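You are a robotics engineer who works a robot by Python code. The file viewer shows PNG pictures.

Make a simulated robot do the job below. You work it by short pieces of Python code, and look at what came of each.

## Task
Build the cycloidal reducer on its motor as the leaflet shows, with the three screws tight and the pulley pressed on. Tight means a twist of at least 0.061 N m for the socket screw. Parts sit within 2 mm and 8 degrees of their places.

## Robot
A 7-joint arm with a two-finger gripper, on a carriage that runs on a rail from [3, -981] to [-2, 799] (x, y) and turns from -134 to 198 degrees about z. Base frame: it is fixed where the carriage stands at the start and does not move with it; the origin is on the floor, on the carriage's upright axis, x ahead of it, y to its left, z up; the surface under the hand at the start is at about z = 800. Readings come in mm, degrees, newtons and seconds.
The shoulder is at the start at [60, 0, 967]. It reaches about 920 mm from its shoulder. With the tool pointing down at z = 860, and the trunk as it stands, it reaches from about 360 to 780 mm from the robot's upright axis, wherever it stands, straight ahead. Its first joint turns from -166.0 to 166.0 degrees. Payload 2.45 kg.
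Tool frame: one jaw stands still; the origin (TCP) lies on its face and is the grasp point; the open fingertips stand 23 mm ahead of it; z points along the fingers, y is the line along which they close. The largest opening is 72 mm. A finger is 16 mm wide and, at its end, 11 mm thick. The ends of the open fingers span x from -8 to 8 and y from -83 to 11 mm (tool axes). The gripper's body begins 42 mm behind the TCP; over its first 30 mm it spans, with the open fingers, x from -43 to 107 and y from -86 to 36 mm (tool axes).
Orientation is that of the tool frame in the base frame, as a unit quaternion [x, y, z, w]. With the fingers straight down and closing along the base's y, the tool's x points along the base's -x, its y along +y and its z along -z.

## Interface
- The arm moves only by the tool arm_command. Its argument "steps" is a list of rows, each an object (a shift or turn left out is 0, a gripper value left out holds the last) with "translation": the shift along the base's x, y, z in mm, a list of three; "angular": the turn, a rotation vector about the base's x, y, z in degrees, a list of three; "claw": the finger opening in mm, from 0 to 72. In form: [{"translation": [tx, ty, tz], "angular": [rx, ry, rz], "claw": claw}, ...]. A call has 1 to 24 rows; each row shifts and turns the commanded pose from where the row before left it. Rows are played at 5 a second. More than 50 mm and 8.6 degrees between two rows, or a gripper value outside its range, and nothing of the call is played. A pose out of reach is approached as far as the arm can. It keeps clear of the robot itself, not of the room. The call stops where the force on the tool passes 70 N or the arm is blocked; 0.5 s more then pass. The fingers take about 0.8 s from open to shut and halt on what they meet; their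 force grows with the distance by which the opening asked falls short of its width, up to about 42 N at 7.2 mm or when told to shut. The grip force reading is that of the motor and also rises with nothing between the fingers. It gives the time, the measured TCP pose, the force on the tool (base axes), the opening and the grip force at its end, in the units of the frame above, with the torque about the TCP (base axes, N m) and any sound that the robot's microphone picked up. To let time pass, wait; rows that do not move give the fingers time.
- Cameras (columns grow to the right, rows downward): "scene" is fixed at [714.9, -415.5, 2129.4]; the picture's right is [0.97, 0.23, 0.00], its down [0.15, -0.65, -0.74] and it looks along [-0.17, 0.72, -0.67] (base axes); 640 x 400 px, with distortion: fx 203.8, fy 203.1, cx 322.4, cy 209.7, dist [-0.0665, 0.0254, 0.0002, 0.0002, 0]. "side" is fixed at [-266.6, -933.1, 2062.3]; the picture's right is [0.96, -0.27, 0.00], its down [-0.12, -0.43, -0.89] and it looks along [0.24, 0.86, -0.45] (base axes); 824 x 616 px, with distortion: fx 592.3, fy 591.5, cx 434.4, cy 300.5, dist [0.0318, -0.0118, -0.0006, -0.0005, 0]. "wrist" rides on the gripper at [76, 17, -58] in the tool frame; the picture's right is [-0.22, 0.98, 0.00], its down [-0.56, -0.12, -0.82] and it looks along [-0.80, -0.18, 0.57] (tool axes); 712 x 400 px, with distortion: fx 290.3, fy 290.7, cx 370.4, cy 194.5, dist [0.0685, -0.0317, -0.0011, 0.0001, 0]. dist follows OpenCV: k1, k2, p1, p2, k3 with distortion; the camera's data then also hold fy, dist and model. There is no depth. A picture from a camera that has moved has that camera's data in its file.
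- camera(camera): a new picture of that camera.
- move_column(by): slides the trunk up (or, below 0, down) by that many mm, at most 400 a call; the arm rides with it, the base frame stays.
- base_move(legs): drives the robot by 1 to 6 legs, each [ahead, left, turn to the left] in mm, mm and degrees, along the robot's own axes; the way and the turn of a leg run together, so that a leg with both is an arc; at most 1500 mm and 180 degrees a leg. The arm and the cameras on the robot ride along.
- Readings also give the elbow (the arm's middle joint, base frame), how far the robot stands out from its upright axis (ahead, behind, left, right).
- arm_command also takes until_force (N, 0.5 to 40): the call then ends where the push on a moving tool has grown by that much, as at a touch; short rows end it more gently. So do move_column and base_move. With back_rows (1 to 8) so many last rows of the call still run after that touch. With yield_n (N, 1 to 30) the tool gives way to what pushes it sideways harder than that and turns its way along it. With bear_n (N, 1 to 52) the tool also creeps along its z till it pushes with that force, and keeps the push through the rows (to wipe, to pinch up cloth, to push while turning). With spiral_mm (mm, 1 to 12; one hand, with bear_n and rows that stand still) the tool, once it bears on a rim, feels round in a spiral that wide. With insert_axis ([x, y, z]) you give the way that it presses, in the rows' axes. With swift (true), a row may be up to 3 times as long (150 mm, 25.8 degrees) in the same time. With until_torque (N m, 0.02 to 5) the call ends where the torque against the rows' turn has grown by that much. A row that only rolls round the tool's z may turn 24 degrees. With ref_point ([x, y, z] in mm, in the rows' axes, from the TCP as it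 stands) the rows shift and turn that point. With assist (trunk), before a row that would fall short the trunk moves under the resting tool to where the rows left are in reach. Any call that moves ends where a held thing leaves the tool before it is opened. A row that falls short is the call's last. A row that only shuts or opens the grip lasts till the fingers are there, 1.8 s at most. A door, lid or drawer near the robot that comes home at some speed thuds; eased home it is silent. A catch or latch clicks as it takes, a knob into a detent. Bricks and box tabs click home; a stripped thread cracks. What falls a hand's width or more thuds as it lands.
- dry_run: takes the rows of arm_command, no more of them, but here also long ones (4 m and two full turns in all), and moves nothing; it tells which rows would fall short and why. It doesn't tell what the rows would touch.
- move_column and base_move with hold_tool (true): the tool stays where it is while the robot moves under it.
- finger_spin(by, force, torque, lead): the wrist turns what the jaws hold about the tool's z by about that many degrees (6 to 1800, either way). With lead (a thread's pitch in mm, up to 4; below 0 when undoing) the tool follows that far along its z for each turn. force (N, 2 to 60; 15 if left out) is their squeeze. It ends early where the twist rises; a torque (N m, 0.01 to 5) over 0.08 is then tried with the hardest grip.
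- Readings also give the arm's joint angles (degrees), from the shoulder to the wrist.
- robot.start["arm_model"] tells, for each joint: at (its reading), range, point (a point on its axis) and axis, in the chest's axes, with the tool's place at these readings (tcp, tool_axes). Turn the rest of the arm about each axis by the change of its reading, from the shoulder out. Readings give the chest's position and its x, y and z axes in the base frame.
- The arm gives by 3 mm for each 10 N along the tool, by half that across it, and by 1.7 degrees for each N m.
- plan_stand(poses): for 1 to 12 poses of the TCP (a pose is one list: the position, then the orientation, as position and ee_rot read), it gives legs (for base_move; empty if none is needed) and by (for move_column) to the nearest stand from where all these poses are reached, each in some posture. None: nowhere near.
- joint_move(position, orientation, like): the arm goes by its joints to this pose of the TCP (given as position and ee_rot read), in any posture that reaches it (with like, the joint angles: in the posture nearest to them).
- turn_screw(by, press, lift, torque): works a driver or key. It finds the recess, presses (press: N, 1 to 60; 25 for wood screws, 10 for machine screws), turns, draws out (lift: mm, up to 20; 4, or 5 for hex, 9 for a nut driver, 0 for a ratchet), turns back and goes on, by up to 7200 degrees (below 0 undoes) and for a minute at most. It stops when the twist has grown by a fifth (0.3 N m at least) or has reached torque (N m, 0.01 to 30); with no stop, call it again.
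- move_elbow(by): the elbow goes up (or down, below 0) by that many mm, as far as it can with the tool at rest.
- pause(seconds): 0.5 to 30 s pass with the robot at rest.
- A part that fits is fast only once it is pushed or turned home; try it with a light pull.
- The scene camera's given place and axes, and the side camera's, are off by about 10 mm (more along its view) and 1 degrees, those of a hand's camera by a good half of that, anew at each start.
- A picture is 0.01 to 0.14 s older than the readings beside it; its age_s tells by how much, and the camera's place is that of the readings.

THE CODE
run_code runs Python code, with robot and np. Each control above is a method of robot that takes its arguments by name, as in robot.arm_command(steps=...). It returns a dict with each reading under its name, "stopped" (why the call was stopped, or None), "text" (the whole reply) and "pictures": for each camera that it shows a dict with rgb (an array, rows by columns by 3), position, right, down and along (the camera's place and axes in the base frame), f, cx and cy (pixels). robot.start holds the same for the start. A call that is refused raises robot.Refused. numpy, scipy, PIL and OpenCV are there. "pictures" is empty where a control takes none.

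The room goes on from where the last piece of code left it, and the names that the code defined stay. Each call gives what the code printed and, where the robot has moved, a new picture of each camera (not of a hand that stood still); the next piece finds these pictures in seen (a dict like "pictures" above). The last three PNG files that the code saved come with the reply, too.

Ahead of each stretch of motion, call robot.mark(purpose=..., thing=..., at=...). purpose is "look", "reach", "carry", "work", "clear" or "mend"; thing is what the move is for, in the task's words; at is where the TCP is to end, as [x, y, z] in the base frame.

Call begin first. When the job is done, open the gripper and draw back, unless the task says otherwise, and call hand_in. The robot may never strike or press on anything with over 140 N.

Request:
begin()

```text
The code runs in /workdir/runs/start0.
time: 0.0
position: [395.1, 40.9, 1143.5]
ee_rot: [0.001, 1.0, 0.0, 0.0]
contact_force: [-0.5, -0.5, -0.2]
torque: [-0.02, -0.07, 0.03]
width: 72.2
gripper_force: 0.1
joint angles: [-18.4, -3.3, -10.8, 108.4, -26.9, 89.1, -18.4]
elbow: [76.4, -0.1, 1373.0]
trunk travel left (down, up): [-450.0, 140.0]
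robot x, y, heading: [0.4, 0.5, 0.1]
stands out: [451.0, 228.0, 1009.0, 1191.0]
chest position: [1.0, -1.2, 966.2]
chest axes: [[1.0, 0.0, 0.0], [0.0, 1.0, 0.0], [0.0, 0.0, 1.0]]
at 0 s; pictures: scene, wrist, side
```

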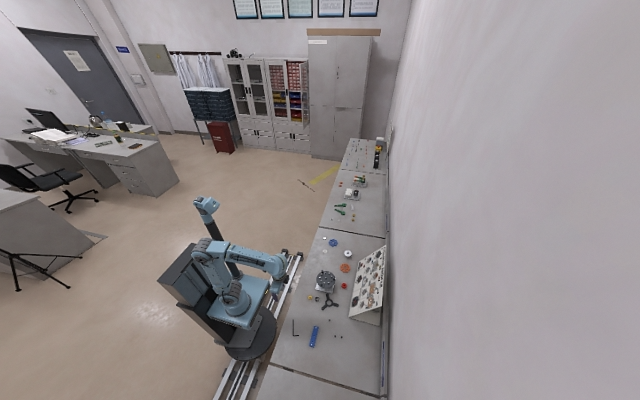

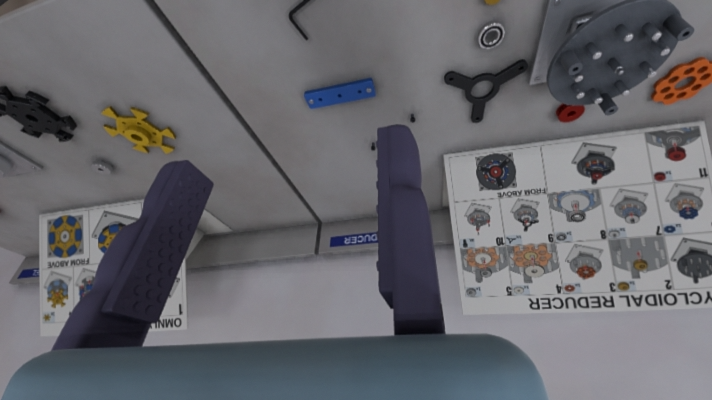

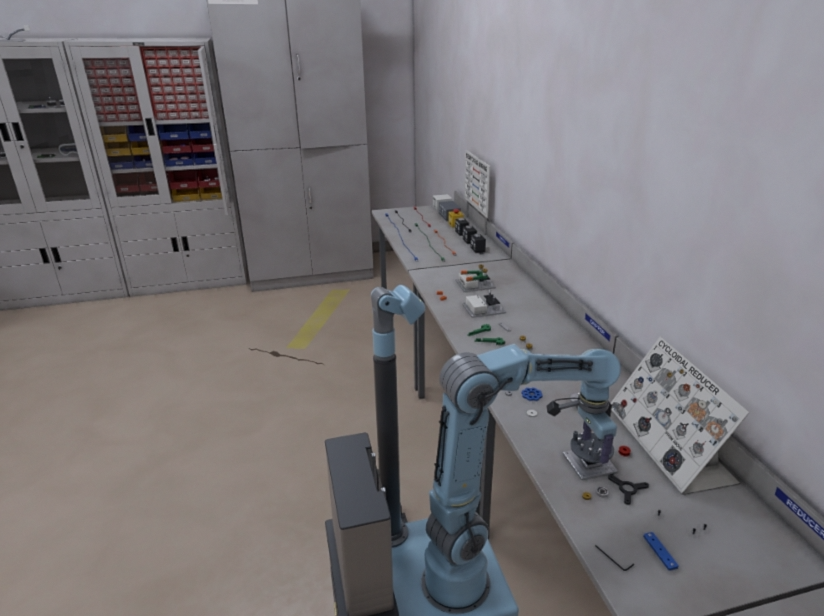

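```python
import cv2, os, json
from PIL import Image
s=robot.start
print(s.keys())
print(s['arm_model'])
for k,p in s['pictures'].items():
    print(k,{a:(b if a!='rgb' else b.shape) for a,b in p.items()})
def crop(p,box,sc,name,rot=False):
    im=Image.fromarray(p['rgb'] if isinstance(p,dict) else p).crop(box)
    im=im.resize((int(im.width*sc),int(im.height*sc)),Image.LANCZOS)
    if rot: im=im.rotate(180)
    im.save(name)
crop(s['pictures']['wrist'],(430,110,712,330),5,'a.png',True)
crop(s['pictures']['side'],(480,320,824,616),4,'b.png')
crop(s['pictures']['scene'],(260,200,420,380),6,'c.png')
print(os.getcwd(),os.listdir('.'))
```

```text
dict_keys(['stopped', 'text', 'time', 'position', 'ee_rot', 'contact_force', 'torque', 'width', 'gripper_force', 'joint angles', 'elbow', 'trunk travel left (down, up)', 'robot x, y, heading', 'stands out', 'chest position', 'chest axes', 'pictures', 'arm_model'])
{'at': [-18.39, -3.3, -10.77, 108.41, -26.85, 89.11, -18.4], 'range': [[-164.0, 164.0], [-84.0, 118.0], [-147.0, 147.0], [2.0, 147.0], [-164.0, 164.0], [-164.0, 164.0], [-172.0, 172.0]], 'point': [[60.0, 0.0, -168.4], [60.0, 0.0, 0.0], [53.4, -2.2, 121.6], [75.7, -2.3, 407.4], [184.9, 12.2, 417.2], [395.6, 41.1, 359.5], [395.6, 41.1, 289.5]], 'axis': [[0.0, 0.0, -1.0], [-0.3155, 0.9489, 0.0], [-0.0546, -0.0181, 0.9983], [-0.1329, 0.9911, 0.0107], [0.9562, 0.1311, -0.2617], [0.2736, 0.8216, -0.5001], [0.0001, 0.0001, -1.0]], 'slides': [False, False, False, False, False, False, False], 'tcp': [395.7, 41.2, 177.9], 'tool_axes': [[-1.0, 0.0001, -0.0001], [0.0001, 1.0, 0.0001], [0.0001, 0.0001, -1.0]]}
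scene {'position': array([ 714.9, -415.5, 2129.4]), 'right': array([0.9739, 0.227 , 0.    ]), 'down': array([ 0.1516, -0.6506, -0.7441]), 'along': array([-0.1689,  0.7247, -0.668 ]), 'f': 203.8, 'cx': 322.4, 'cy': 209.7, 'fy': 203.1, 'dist': array([-0.0665,  0.0254,  0.0002,  0.0002,  0.    ]), 'model': 'radial', 'age_s': 0.074, 'rgb': (400, 640, 3)}
wrist {'position': array([ 320.1,   60.5, 1204.1]), 'right': array([ 2.182e-01,  9.759e-01, -8.000e-04]), 'down': array([ 0.559 , -0.1244,  0.8198]), 'along': array([ 0.8   , -0.1794, -0.5726]), 'f': 290.3, 'cx': 370.4, 'cy': 194.5, 'fy': 290.7, 'dist': array([ 0.0685, -0.0317, -0.0011,  0.0001,  0.    ]), 'model': 'radial', 'age_s': 0.026, 'rgb': (400, 712, 3)}
side {'position': array([-266.6, -933.1, 2062.3]), 'right': array([ 0.9622, -0.2722,  0.    ]), 'down': array([-0.1216, -0.43  , -0.8946]), 'along': array([ 0.2435,  0.8608, -0.4469]), 'f': 592.3, 'cx': 434.4, 'cy': 300.5, 'fy': 591.5, 'dist': array([ 0.0318, -0.0118, -0.0006, -0.0005,  0.    ]), 'model': 'radial', 'age_s': 0.094, 'rgb': (616, 824, 3)}
/workdir/runs/start0 ['now.json', '.link', '.new', 'a.png', '.mark', 'c.png', '.shown', 'printed.txt', 'pics', 'b.png']
at 0 s; pictures: a.png, b.png, c.png
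```

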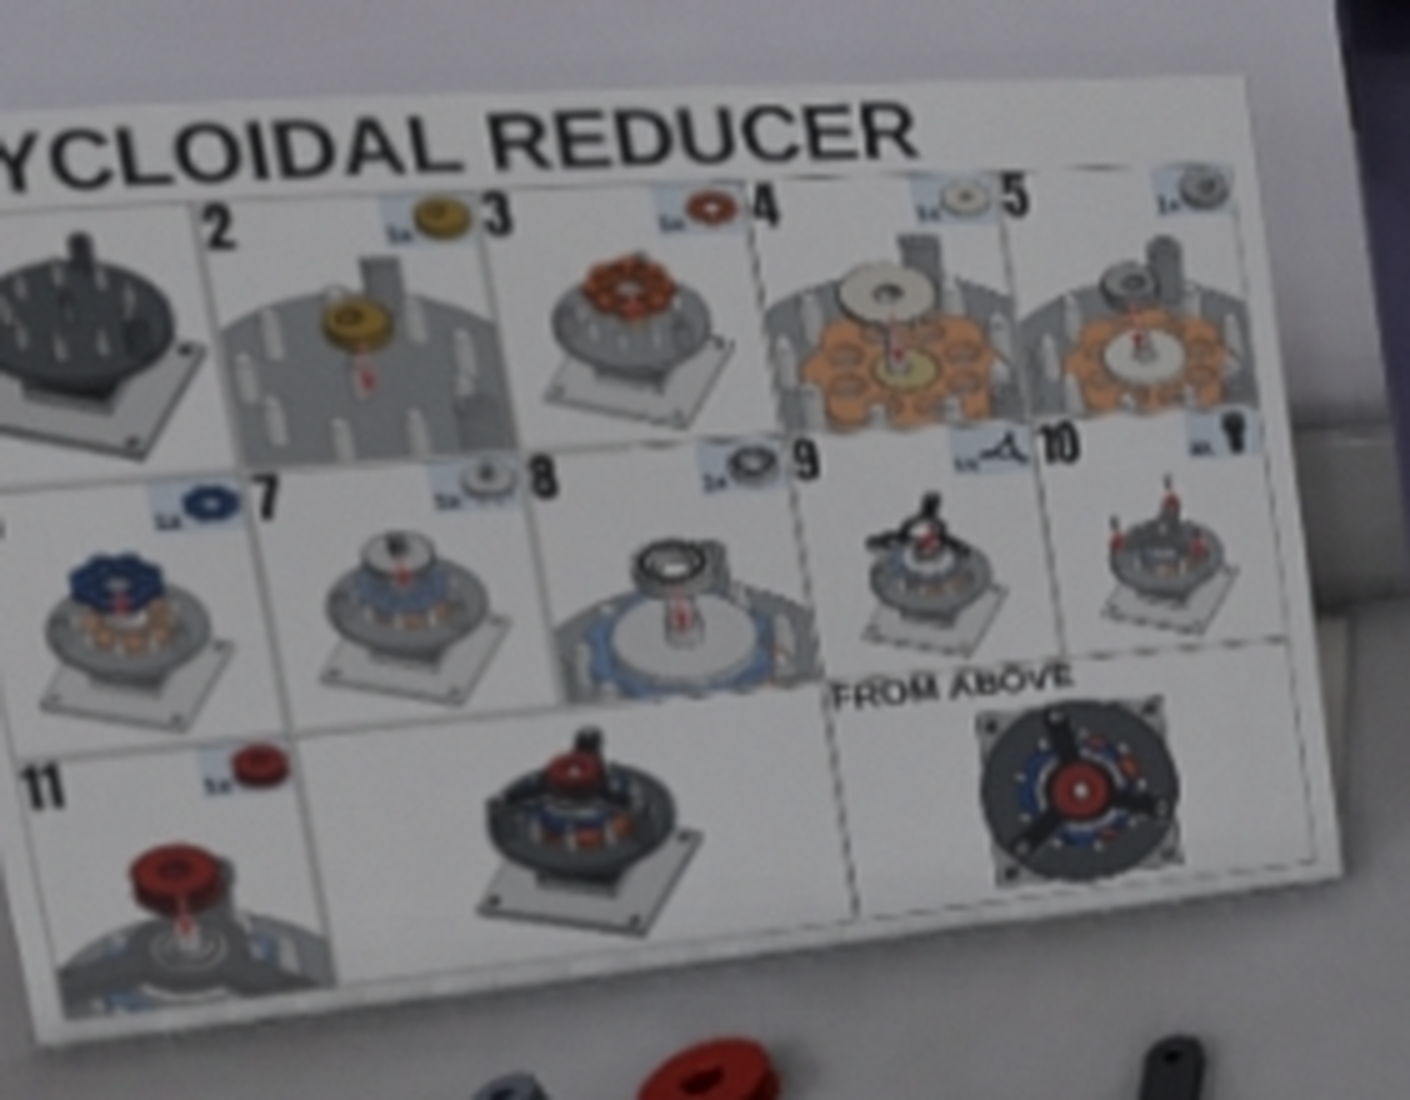

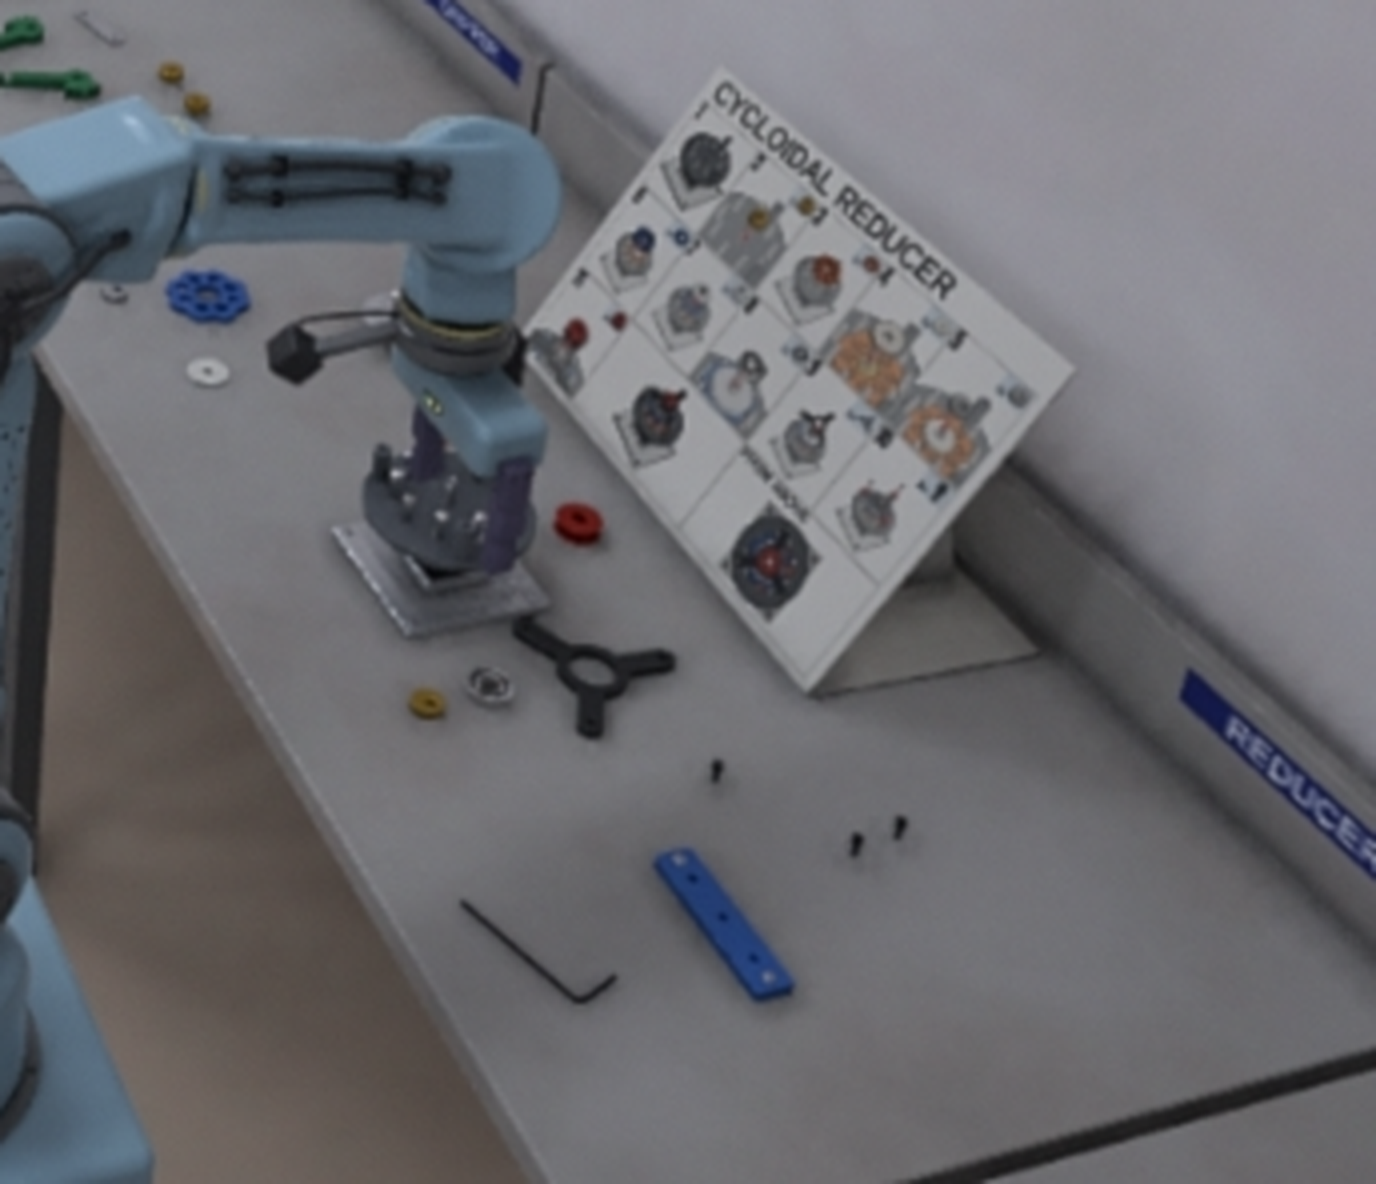

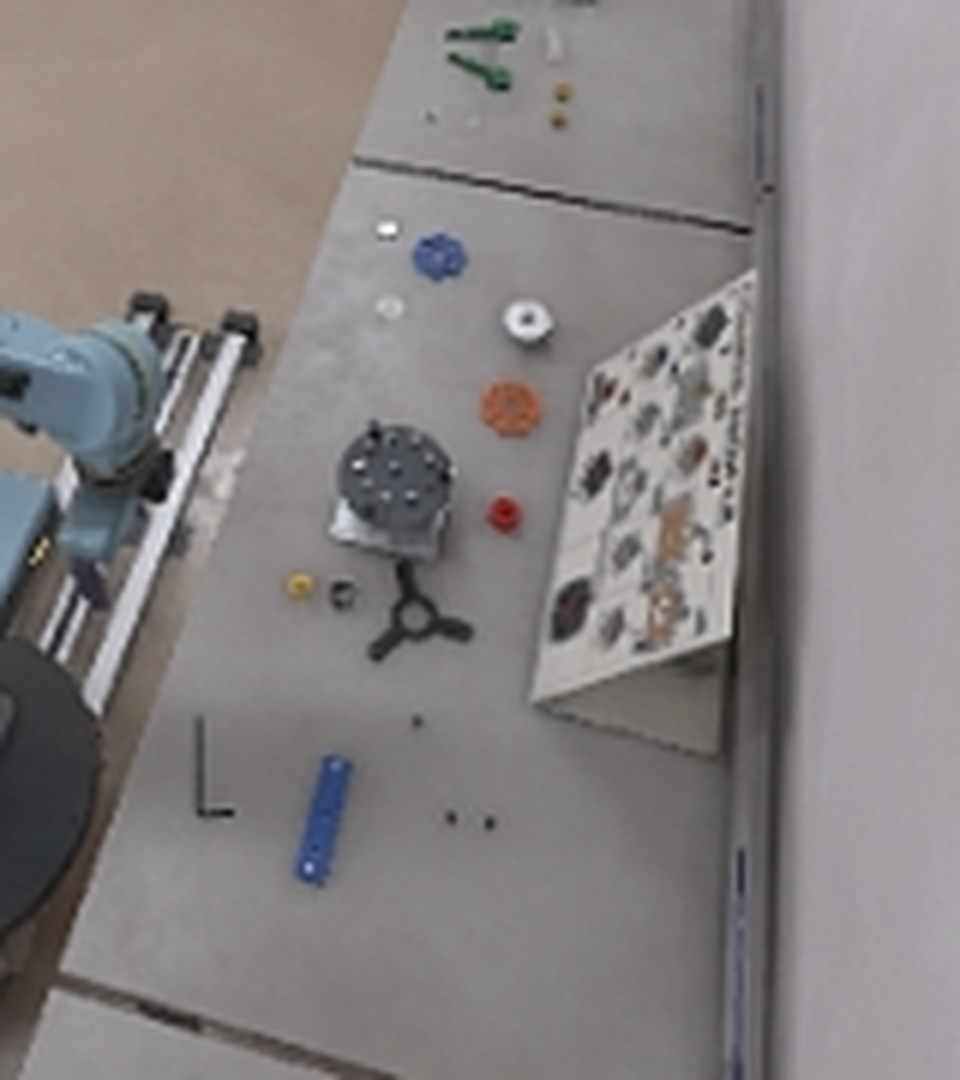

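```python
from scipy.spatial.transform import Rotation as Rot
from scipy.optimize import least_squares
import time
def KD(p):
    return np.array([[p['f'],0,p['cx']],[0,p['fy'],p['cy']],[0,0,1.]]),np.array(p['dist'],float)
def RC(p): return np.array([p['right'],p['down'],p['along']],float)
def ray(p,uv):
    K,D=KD(p); uv=np.array(uv,float).reshape(-1,1,2)
    n=cv2.undistortPointsIter(uv,K,D,None,None,(3,50,1e-9)).reshape(-1,2)
    d=np.c_[n,np.ones(len(n))]@RC(p)
    return d/np.linalg.norm(d,axis=1)[:,None]
def onz(p,uv,z):
    d=ray(p,uv); o=np.array(p['position'],float)
    r=o+d*((z-o[2])/d[:,2])[:,None]
    return r[0] if len(r)==1 else r
def proj(p,X):
    X=np.array(X,float).reshape(-1,3)
    c=(X-np.array(p['position']))@RC(p).T
    x=c[:,0]/c[:,2];y=c[:,1]/c[:,2];k1,k2,p1,p2,k3=p['dist']
    r2=x*x+y*y;f=1+k1*r2+k2*r2*r2+k3*r2**3
    xd=x*f+2*p1*x*y+p2*(r2+2*x*x);yd=y*f+p1*(r2+2*y*y)+2*p2*x*y
    return np.c_[p['f']*xd+p['cx'],p['fy']*yd+p['cy']]
def avg(cam,n=6):
    ps=[robot.camera(camera=cam)['pictures'][cam] for i in range(n)]
    p=dict(ps[-1]); p['rgb']=np.mean([q['rgb'].astype(float) for q in ps],0).round().astype(np.uint8)
    return p
r=robot.camera(camera='wrist'); print(r.keys(), r['text'])
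W0=avg('wrist',8);S0=avg('side',8);C0=avg('scene',8)
crop(W0,(270,0,712,170),3.5,'a.png',True)
crop(W0,(430,110,712,330),5,'b.png',True)
for n,uv in dict(gold=(586.5,496),bearing=(602.5,491.5),bridge=(627,487),red=(624.5,451),blue=(532,394),washer=(532,413),cam2=(508.5,393),s1=(659,515),s2=(694,533.5),s3=(705,529),keyA=(596,546),keyB=(625,570),keyC=(633.5,564.5),plate=(660.5,549)).items():
    print(n,onz(S0,uv,800).round(0))
for n,uv in dict(gold=(310,297.5),bearing=(317,299),bridge=(329,303),red=(344,285.5),blue=(333.3,242.7),washer=(325,251),cam2=(324.5,238),orange=(345.3,268),flange=(348,253.5),s1=(329.5,320.3),plate=(314,336.7)).items():
    print(n,onz(C0,uv,800).round(0))
for n,uv in dict(bearing=(491,36),bridge=(483,88),red=(570,113),orange=(682,80),s1=(412,117),plate=(340,94),keyB=(290,14),keyC=(307,38)).items():
    print(n,onz(W0,uv,800).round(0))
```

```text
dict_keys(['stopped', 'text', 'taken', 'pictures']) taken
gold [499. 173. 800.]
bearing [552. 176. 800.]
bridge [630. 173. 800.]
red [708. 313. 800.]
blue [555. 672. 800.]
washer [508. 570. 800.]
cam2 [475. 701. 800.]
s1 [656.  57. 800.]
s2 [707. -23. 800.]
s3 [745. -18. 800.]
keyA [436.  10. 800.]
keyB [469. -74. 800.]
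keyC [498. -66. 800.]
plate [591. -43. 800.]
gold [497. 155. 800.]
bearing [545. 155. 800.]
bridge [628. 147. 800.]
red [704. 291. 800.]
blue [560. 647. 800.]
washer [511. 549. 800.]
cam2 [478. 680. 800.]
orange [692. 431. 800.]
flange [694. 567. 800.]
s1 [653.  42. 800.]
plate [584. -68. 800.]
bearing [557. 173. 800.]
bridge [638. 171. 800.]
red [723. 318. 800.]
orange [692. 462. 800.]
s1 [670.  57. 800.]
plate [598. -52. 800.]
keyB [472. -79. 800.]
keyC [504. -69. 800.]
at 0 s; pictures: a.png, b.png
```

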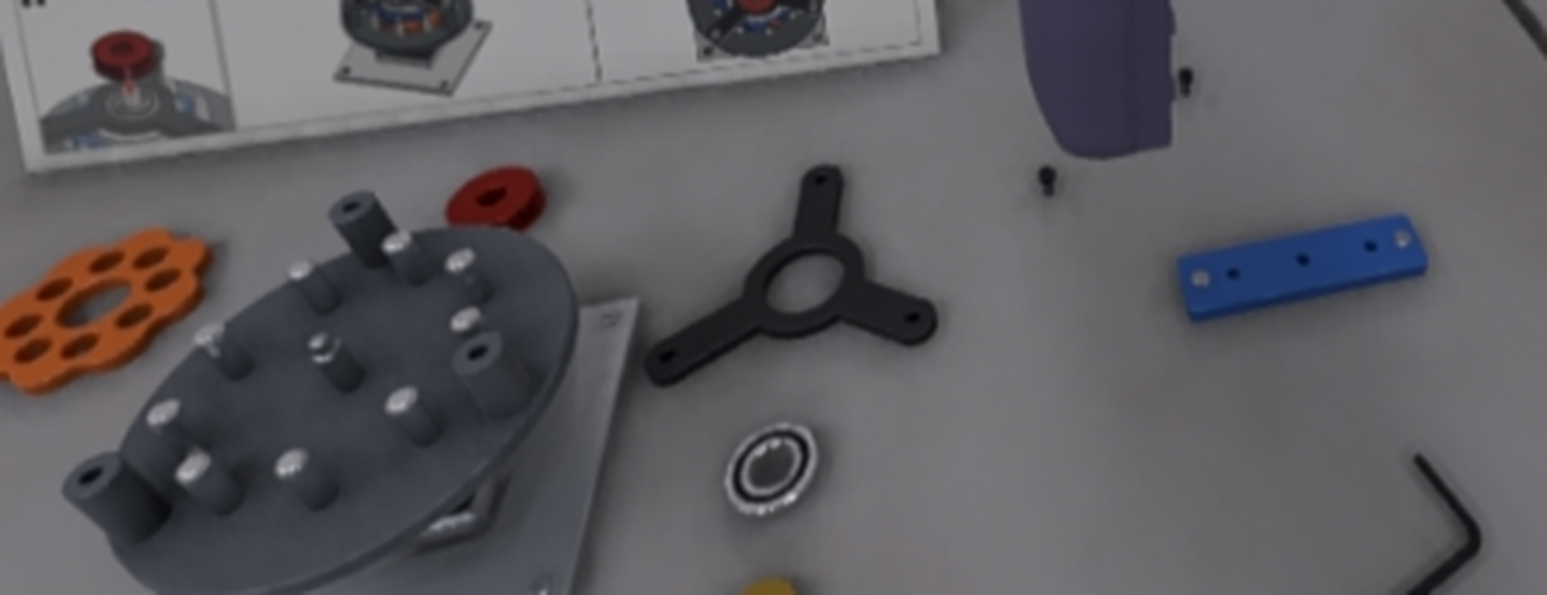

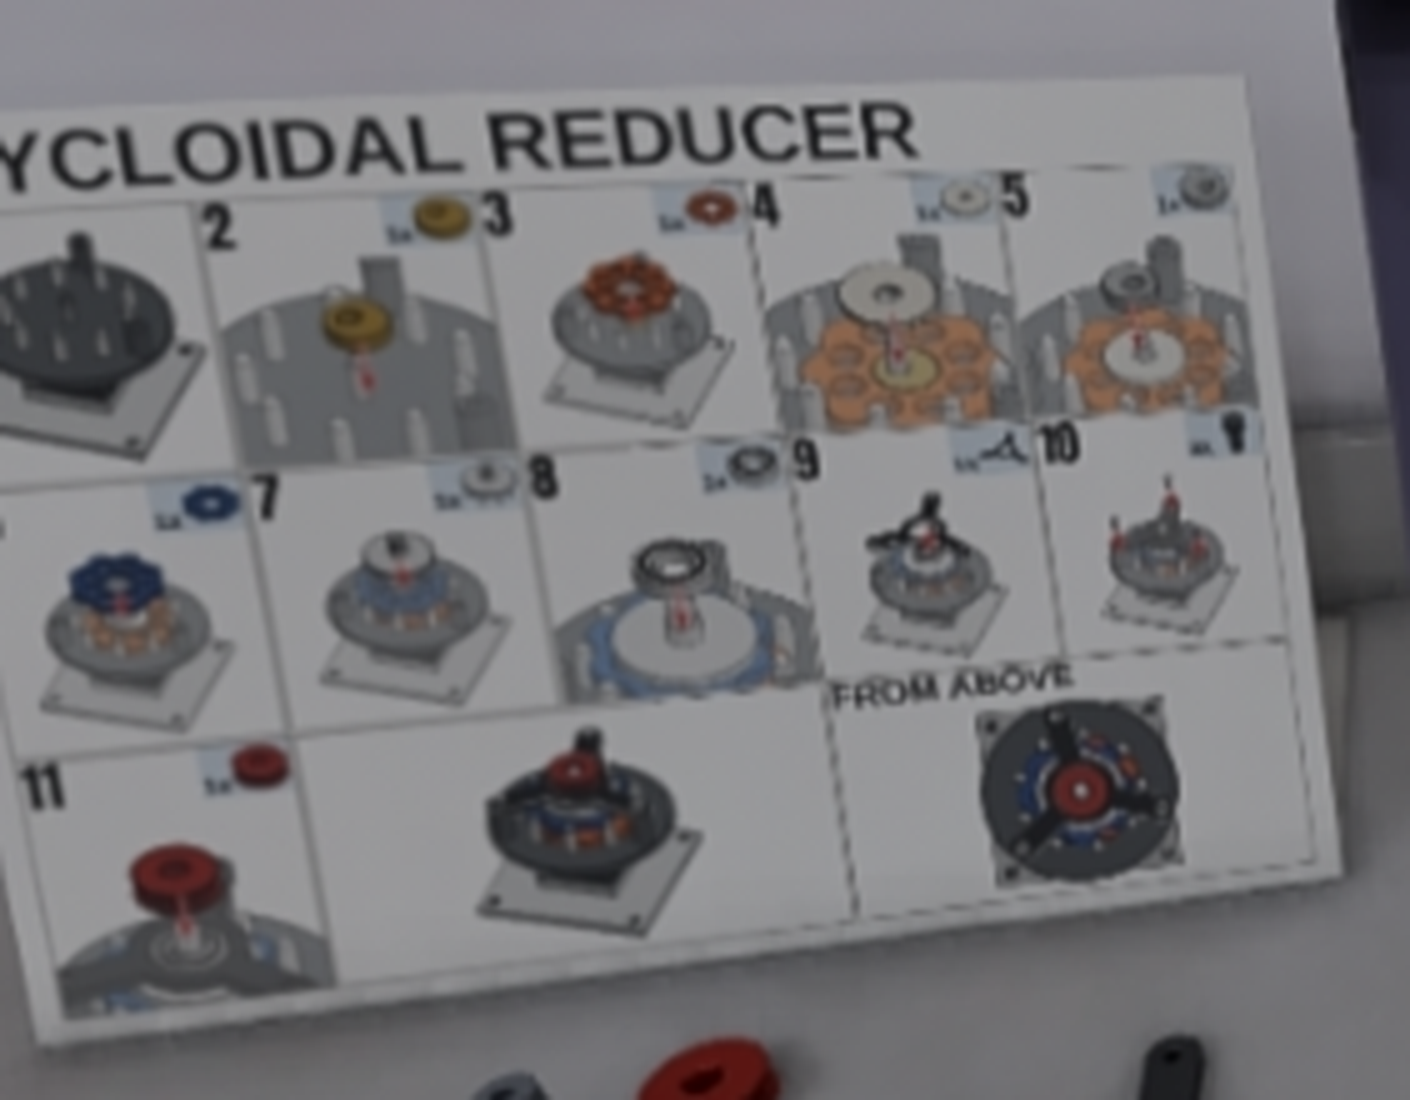

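```python
VIEWS={}
def pose(r): return np.array(r['position'],float),Rot.from_quat(r['ee_rot'])
def snap(name,r,n=5):
    p=avg('wrist',n); p['tcp']=np.array(r['position'],float); p['q']=np.array(r['ee_rot'],float); p['width']=r['width']
    VIEWS[name]=p; return p
W0['tcp']=np.array(s['position']);W0['q']=np.array(s['ee_rot']);W0['width']=s['width'];VIEWS['w0']=W0
print(repr(s['position']),repr(s['ee_rot']),repr(W0['position']),W0['right'])
robot.mark(purpose='reach',thing='brass eccentric cam',at=[395,330,1143])
r=robot.base_move(legs=[[0,290,0]]); print(r['text'])
W1=snap('w1',r,8)
crop(W1,(0,0,712,400),2.2,'a.png',True)
```

```text
[395.1, 40.9, 1143.5] [0.001, 1.0, 0.0, 0.0] array([ 320.1,   60.5, 1204.1]) [ 2.182e-01  9.759e-01 -8.000e-04]
time: 1.9
position: [393.1, 334.8, 1145.2]
ee_rot: [0.0, 1.0, -0.001, 0.0]
contact_force: [-0.2, 1.1, 0.4]
torque: [-0.07, -0.02, -0.02]
width: 72.2
gripper_force: 0.2
joint angles: [-18.4, -3.3, -10.7, 108.4, -26.9, 89.1, -18.4]
elbow: [74.0, 289.3, 1373.7]
trunk travel left (down, up): [-450.0, 140.0]
robot x, y, heading: [-1.8, 290.6, 0.2]
stands out: [451.0, 228.0, 719.0, 1482.0]
chest position: [-1.4, 290.8, 967.1]
chest axes: [[1.0, 0.0016, 0.0002], [-0.0016, 1.0, -0.0013], [-0.0002, 0.0013, 1.0]]
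at 2 s; pictures: scene, wrist, side, a.png
```

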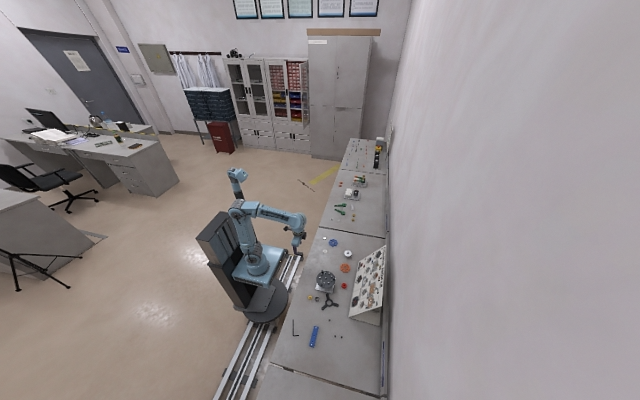

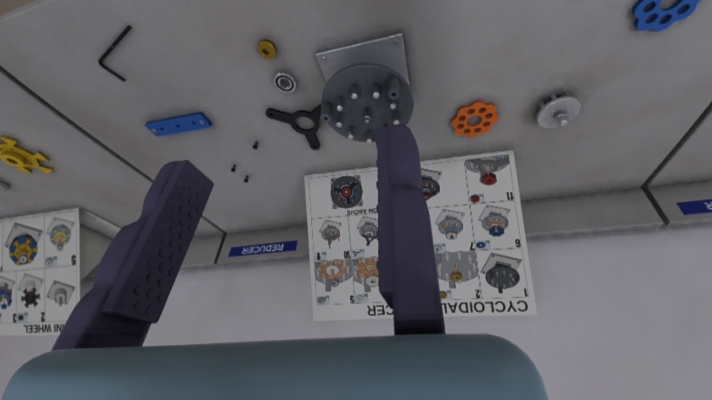

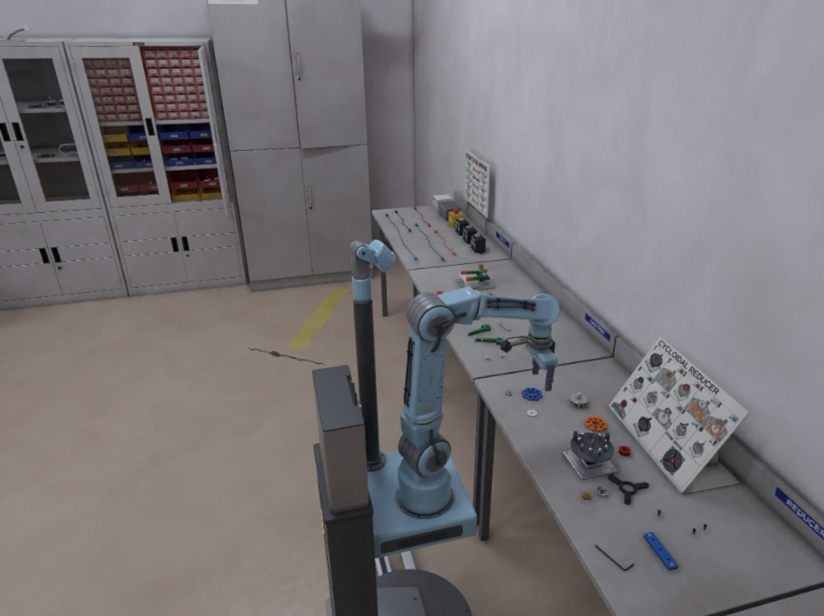

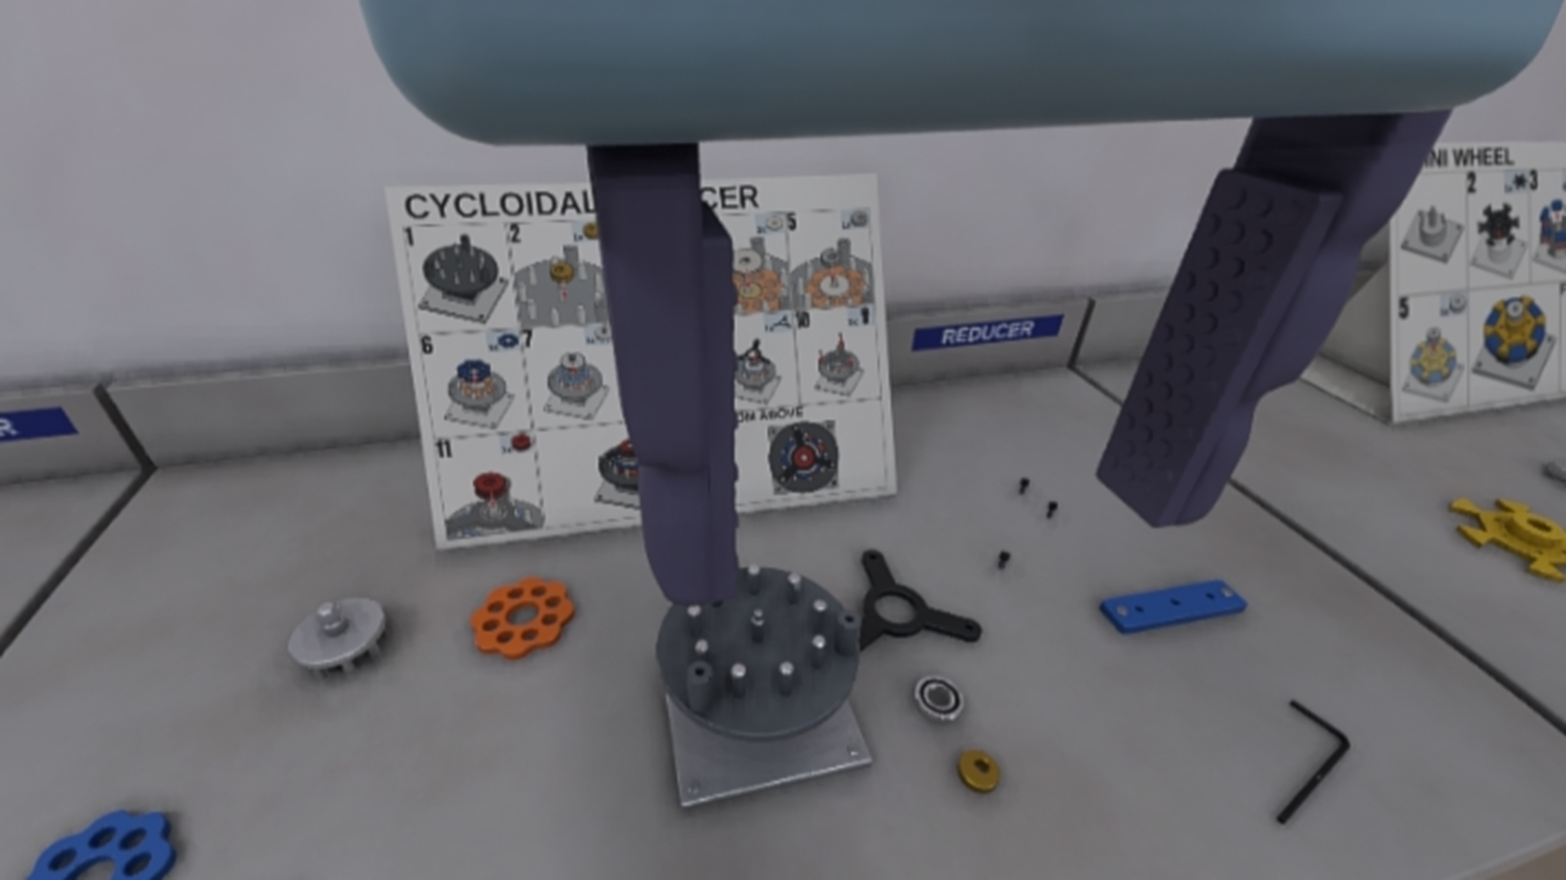

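```python
from PIL import ImageDraw
def zoom(p,box,sc,name,pts=None,gain=1.0,step=10,lines=None):
    a=p['rgb'] if isinstance(p,dict) else p
    x0,y0,x1,y1=[int(v) for v in box]
    M=np.array([[1/sc,0,x0+0.5/sc-0.5],[0,1/sc,y0+0.5/sc-0.5]])
    b=cv2.warpAffine(a,M,(int((x1-x0)*sc),int((y1-y0)*sc)),flags=cv2.INTER_CUBIC|cv2.WARP_INVERSE_MAP)
    b=np.clip(b.astype(float)*gain,0,255).astype(np.uint8)
    im=Image.fromarray(b); d=ImageDraw.Draw(im)
    T=lambda u,v:((u-x0+0.5)*sc-0.5,(v-y0+0.5)*sc-0.5)
    for u in range((x0//step+1)*step,x1,step):
        X=T(u,0)[0]; d.line([X,0,X,8],fill=(255,255,0)); d.text((X+2,8),str(u),fill=(255,255,0))
    for v in range((y0//step+1)*step,y1,step):
        Y=T(0,v)[1]; d.line([0,Y,8,Y],fill=(255,255,0)); d.text((10,Y-5),str(v),fill=(255,255,0))
    if pts is not None:
        for u,v in np.array(pts).reshape(-1,2):
            X,Y=T(u,v); d.ellipse([X-1.5,Y-1.5,X+1.5,Y+1.5],fill=(255,0,0))
    if lines is not None:
        for i,L in enumerate(lines):
            d.line([T(u,v) for u,v in L],fill=[(0,255,0),(255,0,0),(0,255,255),(255,0,255)][i%4])
    if name: im.save(name)
    return im
zoom(W1,(250,20,420,160),8,'a.png',gain=1.6)
zoom(W0,(520,0,712,130),8,'b.png',gain=1.6)
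for k,p in VIEWS.items():
    Rt=Rot.from_quat(p['q']).as_matrix()
    print(k,Rt.T@(p['position']-p['tcp']),(RC(p)@Rt).round(4))
```

```text
w0 [ 75.03904996  19.44996095 -60.6       ] [[-2.162e-01  9.763e-01  8.000e-04]
 [-5.592e-01 -1.233e-01 -8.198e-01]
 [-8.004e-01 -1.778e-01  5.726e-01]]
w1 [ 74.3         17.98336392 -58.33608336] [[-2.157e-01  9.765e-01 -4.000e-04]
 [-5.596e-01 -1.238e-01 -8.194e-01]
 [-8.001e-01 -1.766e-01  5.733e-01]]
at 2 s; pictures: a.png, b.png
```

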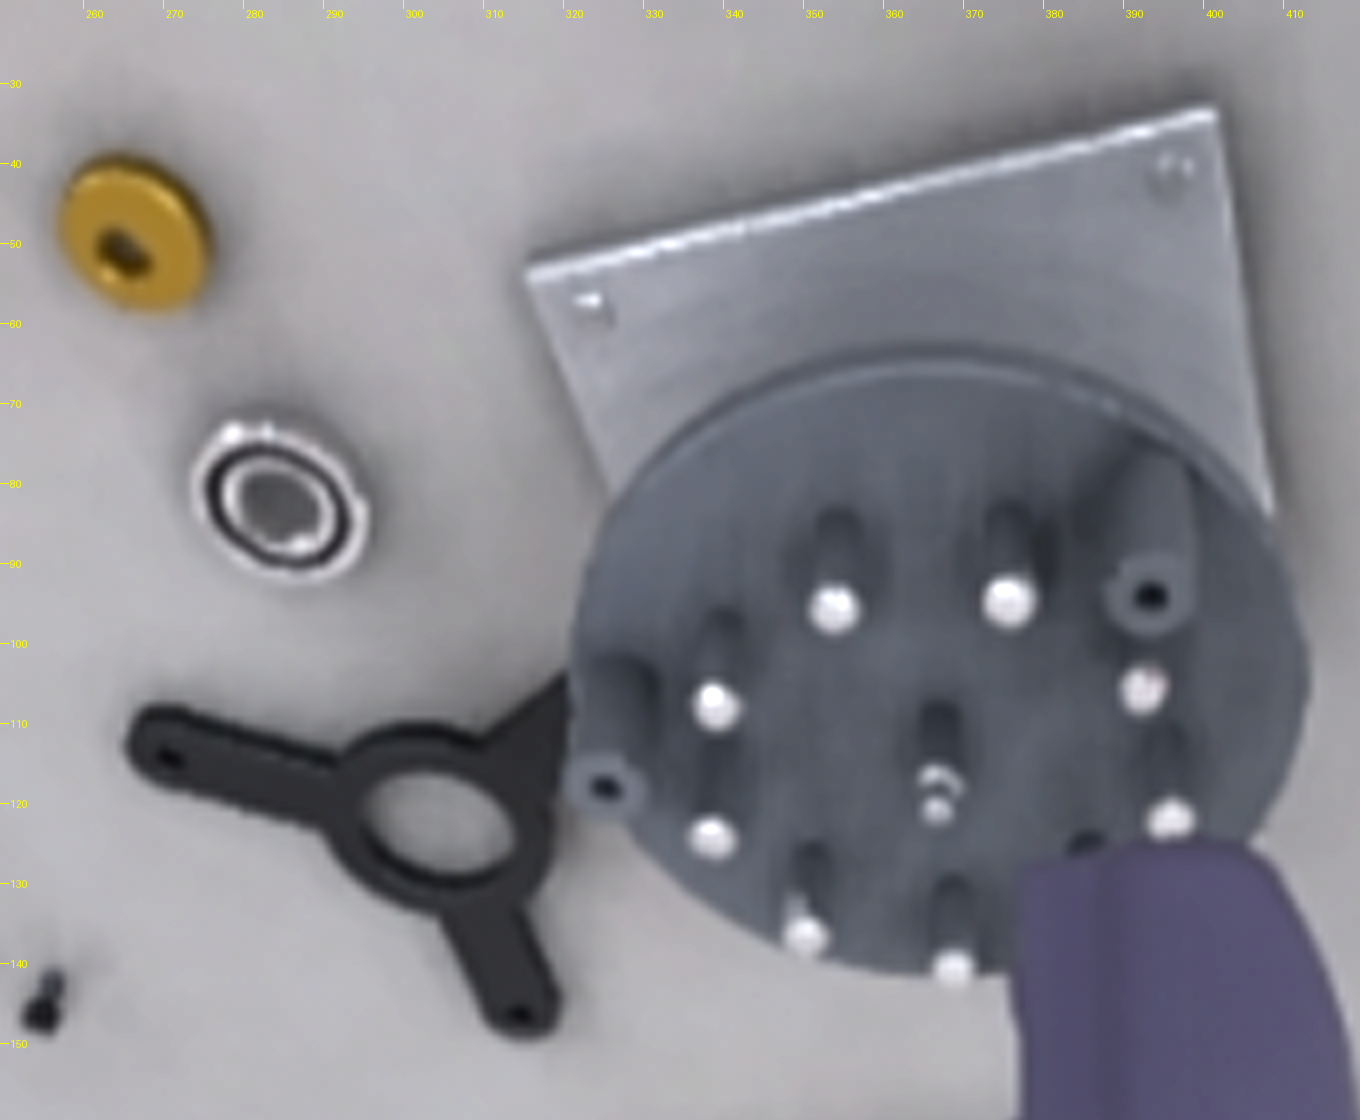

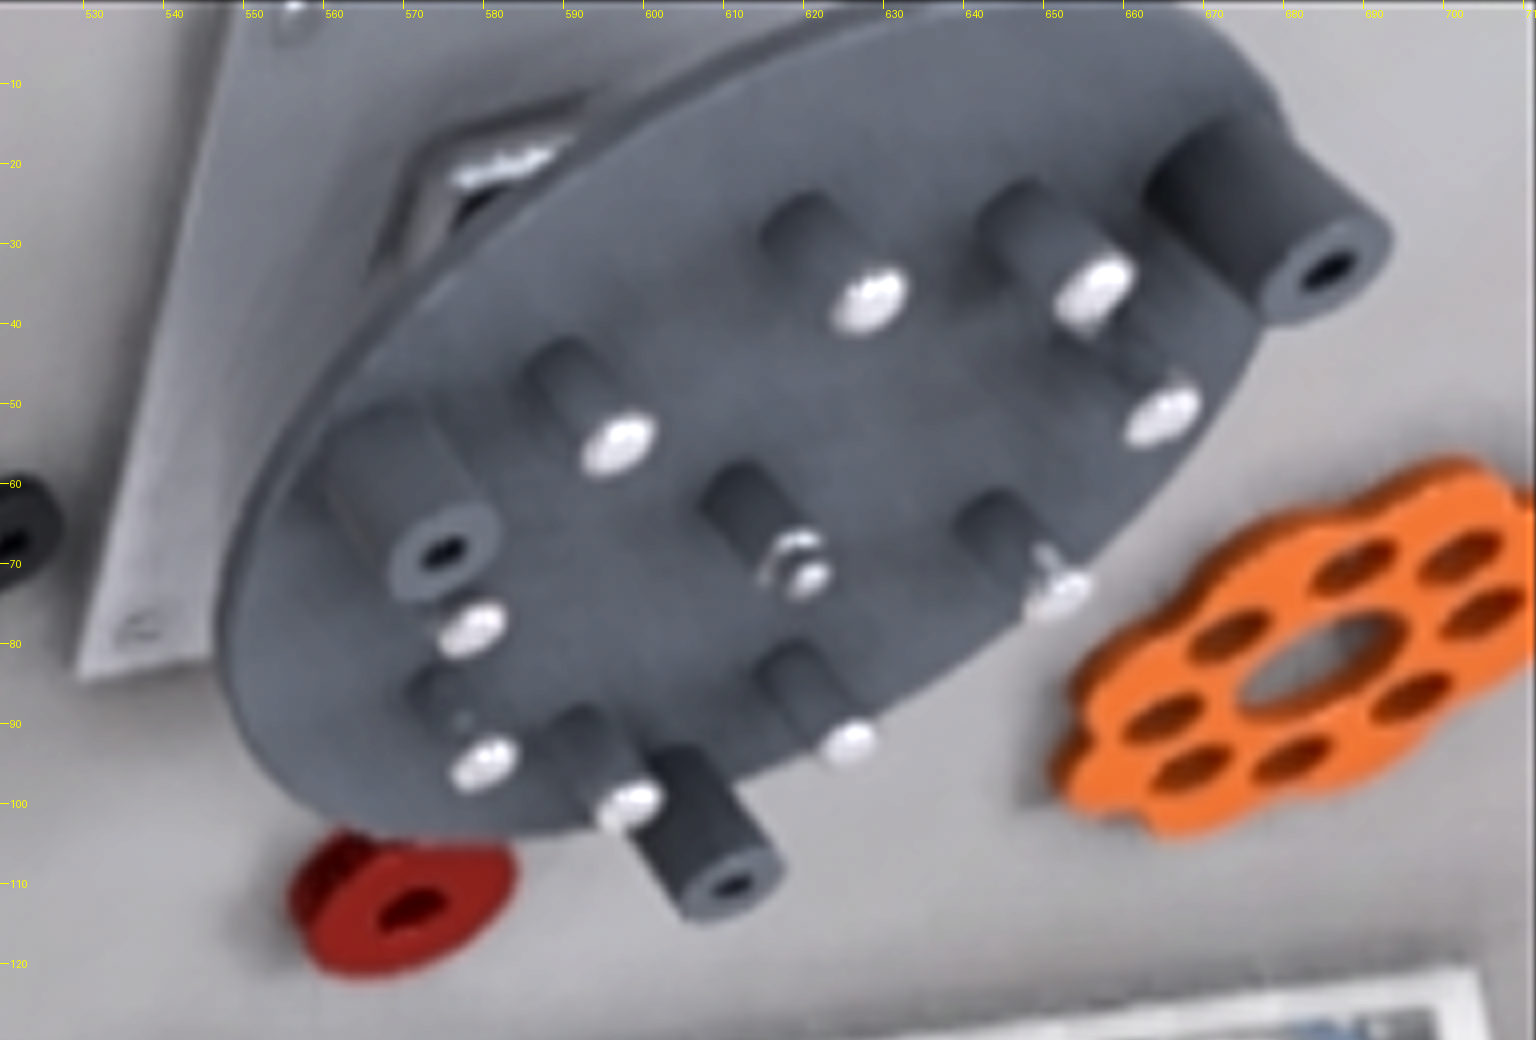

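```python
def tri(obs):
    A=np.zeros((3,3));b=np.zeros(3)
    for p,uv in obs:
        d=ray(p,uv)[0];M=np.eye(3)-np.outer(d,d);A+=M;b+=M@p['position']
    X=np.linalg.solve(A,b)
    return X,[ (proj(p,X)[0]-uv).round(1) for p,uv in obs]
def z2(box,sc,X,Y): return np.array([box[0]+(X+0.5)/sc-0.5,box[1]+(Y+0.5)/sc-0.5])
b1=(250,20);b0=(520,0)
pairs=dict(postA=((1151,595),(1330,270)),postB=((605,788),(444,551)),
p1=((1008,601),(1094,290)),p2=((834,609),(870,301)),p3=((716,706),(618,444)),p4=((712,838),(472,630)),p5=((805,935),(484,764)),p6=((954,968),(629,806)),p8=((1170,820),(1058,595)),p9=((1143,690),(1162,416)),shaft=((937,810),(809,579)))
for n,(a,b) in pairs.items():
    X,e=tri([(W1,z2(b1,8,*a)),(W0,z2(b0,8,*b))]);print(n,X.round(1),e)
print(tri([(W1,z2(b1,8,283,507)),(W0,(491.3,36))]))
print(tri([(W1,z2(b1,8,170,757)),(W0,(450.5,79))]))
print(onz(W1,z2(b1,8,135,240),806))
r=robot.camera(camera='wrist');print(r['pictures']['wrist']['position'],W1['position'])
```

```text
postA [538.3 332.1 902.8] [array([-0.1, -0.4]), array([-0. ,  0.5])]
postB [556.8 238.9 901.1] [array([-0.1, -0.4]), array([-0. ,  0.5])]
p1 [539.8 310.  895.9] [array([-0.1, -0.3]), array([-0. ,  0.4])]
p2 [535.8 283.3 895.2] [array([-0.1, -0.5]), array([-0. ,  0.6])]
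p3 [549.8 259.8 894.9] [array([-0.1, -0.3]), array([-0. ,  0.4])]
p4 [576.1 250.7 894.8] [array([-0.1, -0.2]), array([-0. ,  0.3])]
p5 [601.1 260.2 895. ] [array([-0. , -0.1]), array([-0. ,  0.1])]
p6 [615.  284.6 894.8] [array([-0. , -0.1]), array([-0. ,  0.1])]
p8 [587.9 328.2 896. ] [array([-0. , -0.2]), array([-0. ,  0.3])]
p9 [560.7 327.8 895.9] [array([-0. , -0.2]), array([-0. ,  0.3])]
shaft [574.8 290.7 898.9] [array([-0.1, -0.3]), array([-0. ,  0.3])]
(array([549.89179984, 170.03791261, 814.19775636]), [array([-0.2, -0.6]), array([0. , 0.8])])
(array([600.84776262, 119.47287877, 812.59932883]), [array([-0. , -0.1]), array([-0. ,  0.1])])
[503.47171424 164.59974646 806.        ]
[ 318.8  352.9 1203.5] [ 318.8  352.9 1203.5]
at 2 s; pictures: none, as the robot has not moved
```

```python
R0=Rot.from_quat([0,1,0,0])
def Ryaw(y): return Rot.from_euler('z',y,degrees=True)*R0
CMD=dict(p=np.array(r0['position']) if False else np.array(W1['tcp']),R=R0,claw=72.0)
LOG=[]
def rows_path(pts,R1=None,claw=None,vmax=45,amax=8.0,ease=True,nmin=1,clawfrac=(0,1),rotfrac=(0,1),smooth=0):
    P=np.array([CMD['p']]+[np.array(q,float) for q in pts])
    # dense path with rounded corners
    D=[P[0]]
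    for i in range(1,len(P)-1):
        a,b,c=P[i-1],P[i],P[i+1]
        rr=min(smooth,np.linalg.norm(b-a)/2,np.linalg.norm(c-b)/2)
        if rr<=0: D.append(b);continue
        u=b+(a-b)/np.linalg.norm(a-b)*rr;v=b+(c-b)/np.linalg.norm(c-b)*rr
        for t in np.linspace(0,1,9): D.append((1-t)**2*u+2*t*(1-t)*b+t*t*v)
    D.append(P[-1]);D=np.array(D)
    S=np.r_[0,np.cumsum(np.linalg.norm(np.diff(D,axis=0),axis=1))];L=S[-1]
    R1=CMD['R'] if R1 is None else R1
    rv=(R1*CMD['R'].inv()).as_rotvec(degrees=True)
    if isinstance(R1,Rot) and 'rv' in CMD: rv=CMD.pop('rv')
    for n in range(nmin,200):
        t=np.linspace(0,1,n+1)
        if ease and n>2:
            tm=(t[1:]+t[:-1])/2; w=np.minimum(1,np.minimum(tm,1-tm)*n/2.0+0.15); f=np.r_[0,np.cumsum(w)]/w.sum()
        else: f=t
        g=np.clip((f-rotfrac[0])/(rotfrac[1]-rotfrac[0]),0,1)
        if np.diff(f).max()*L<=vmax and np.diff(g).max()*np.linalg.norm(rv)<=amax: break
    Q=np.array([np.interp(f*L,S,D[:,k]) for k in range(3)]).T if L>0 else np.repeat(P[:1],n+1,0)
    rows=[]
    for i in range(n):
        row=dict(translation=[float(v) for v in Q[i+1]-Q[i]],angular=[float(v) for v in rv*(g[i+1]-g[i])])
        if claw is not None and f[i+1]>=clawfrac[0]-1e-9: row['claw']=float(claw)
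        rows.append(row)
    return rows,Q[-1],R1
def short(r):
    return 't%.1f pos %s F %s T %s w %.1f gf %.1f stop %s'%(r['time'],r['position'],r['contact_force'],r['torque'],r['width'],r['gripper_force'],r['stopped'])
def play(rows,**kw):
    global last
    for i in range(0,len(rows),24):
        r=robot.arm_command(steps=rows[i:i+24],**kw)
        last=r;LOG.append(r)
        if r['stopped']: break
    return r
def go(pts,R1=None,claw=None,kw={},**k):
    if np.ndim(pts)==1: pts=[pts]
    rows,p1,R1=rows_path(pts,R1,claw,**k)
    r=play(rows,**kw)
    CMD['p']=p1;CMD['R']=R1
    if claw is not None: CMD['claw']=claw
    print(len(rows),'rows',short(r))
    if r['stopped']: print(r['text'])
    return r
robot.mark(purpose='reach',thing='brass eccentric cam',at=[495,265,955])
r=go([495,265,955],claw=40); print(r['text'])
W2=snap('w2',r,8)
p=W2;Rt=Rot.from_quat(p['q']).as_matrix();print(Rt.T@(p['position']-p['tcp']),p['position'])
crop(W2,(0,0,712,400),2.2,'a.png',True)
u,v=proj(W2,[575,291,893])[0]
zoom(W2,(u-100,v-75,u+100,v+60),7,'b.png',gain=1.6)
```

```text
7 rows t3.7 pos [496.3, 262.0, 954.5] F [0.1, 0.5, 0.1] T [0.01, -0.03, 0.01] w 40.0 gf 0.0 stop None
time: 3.7
position: [496.3, 262.0, 954.5]
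ee_rot: [0.0, 1.0, -0.001, 0.0]
contact_force: [0.1, 0.5, 0.1]
torque: [0.01, -0.03, 0.01]
width: 40.0
gripper_force: 0.0
joint angles: [-7.5, 21.0, -14.2, 113.4, -7.4, 54.1, -24.8]
elbow: [238.3, 303.4, 1331.7]
joints allow a turn about the tool's z of: [320.0, -190.0]
trunk travel left (down, up): [-450.0, 140.0]
robot x, y, heading: [-1.8, 290.4, 0.2]
stands out: [556.0, 228.0, 719.0, 1481.0]
chest position: [-2.1, 290.8, 967.0]
chest axes: [[1.0, 0.0017, 0.0001], [-0.0017, 1.0, 0.0], [-0.0001, 0.0, 1.0]]
[ 77.1         17.98276392 -58.63608276] [ 419.2  280.1 1013.1]
at 4 s; pictures: scene, wrist, side, a.png, b.png
```

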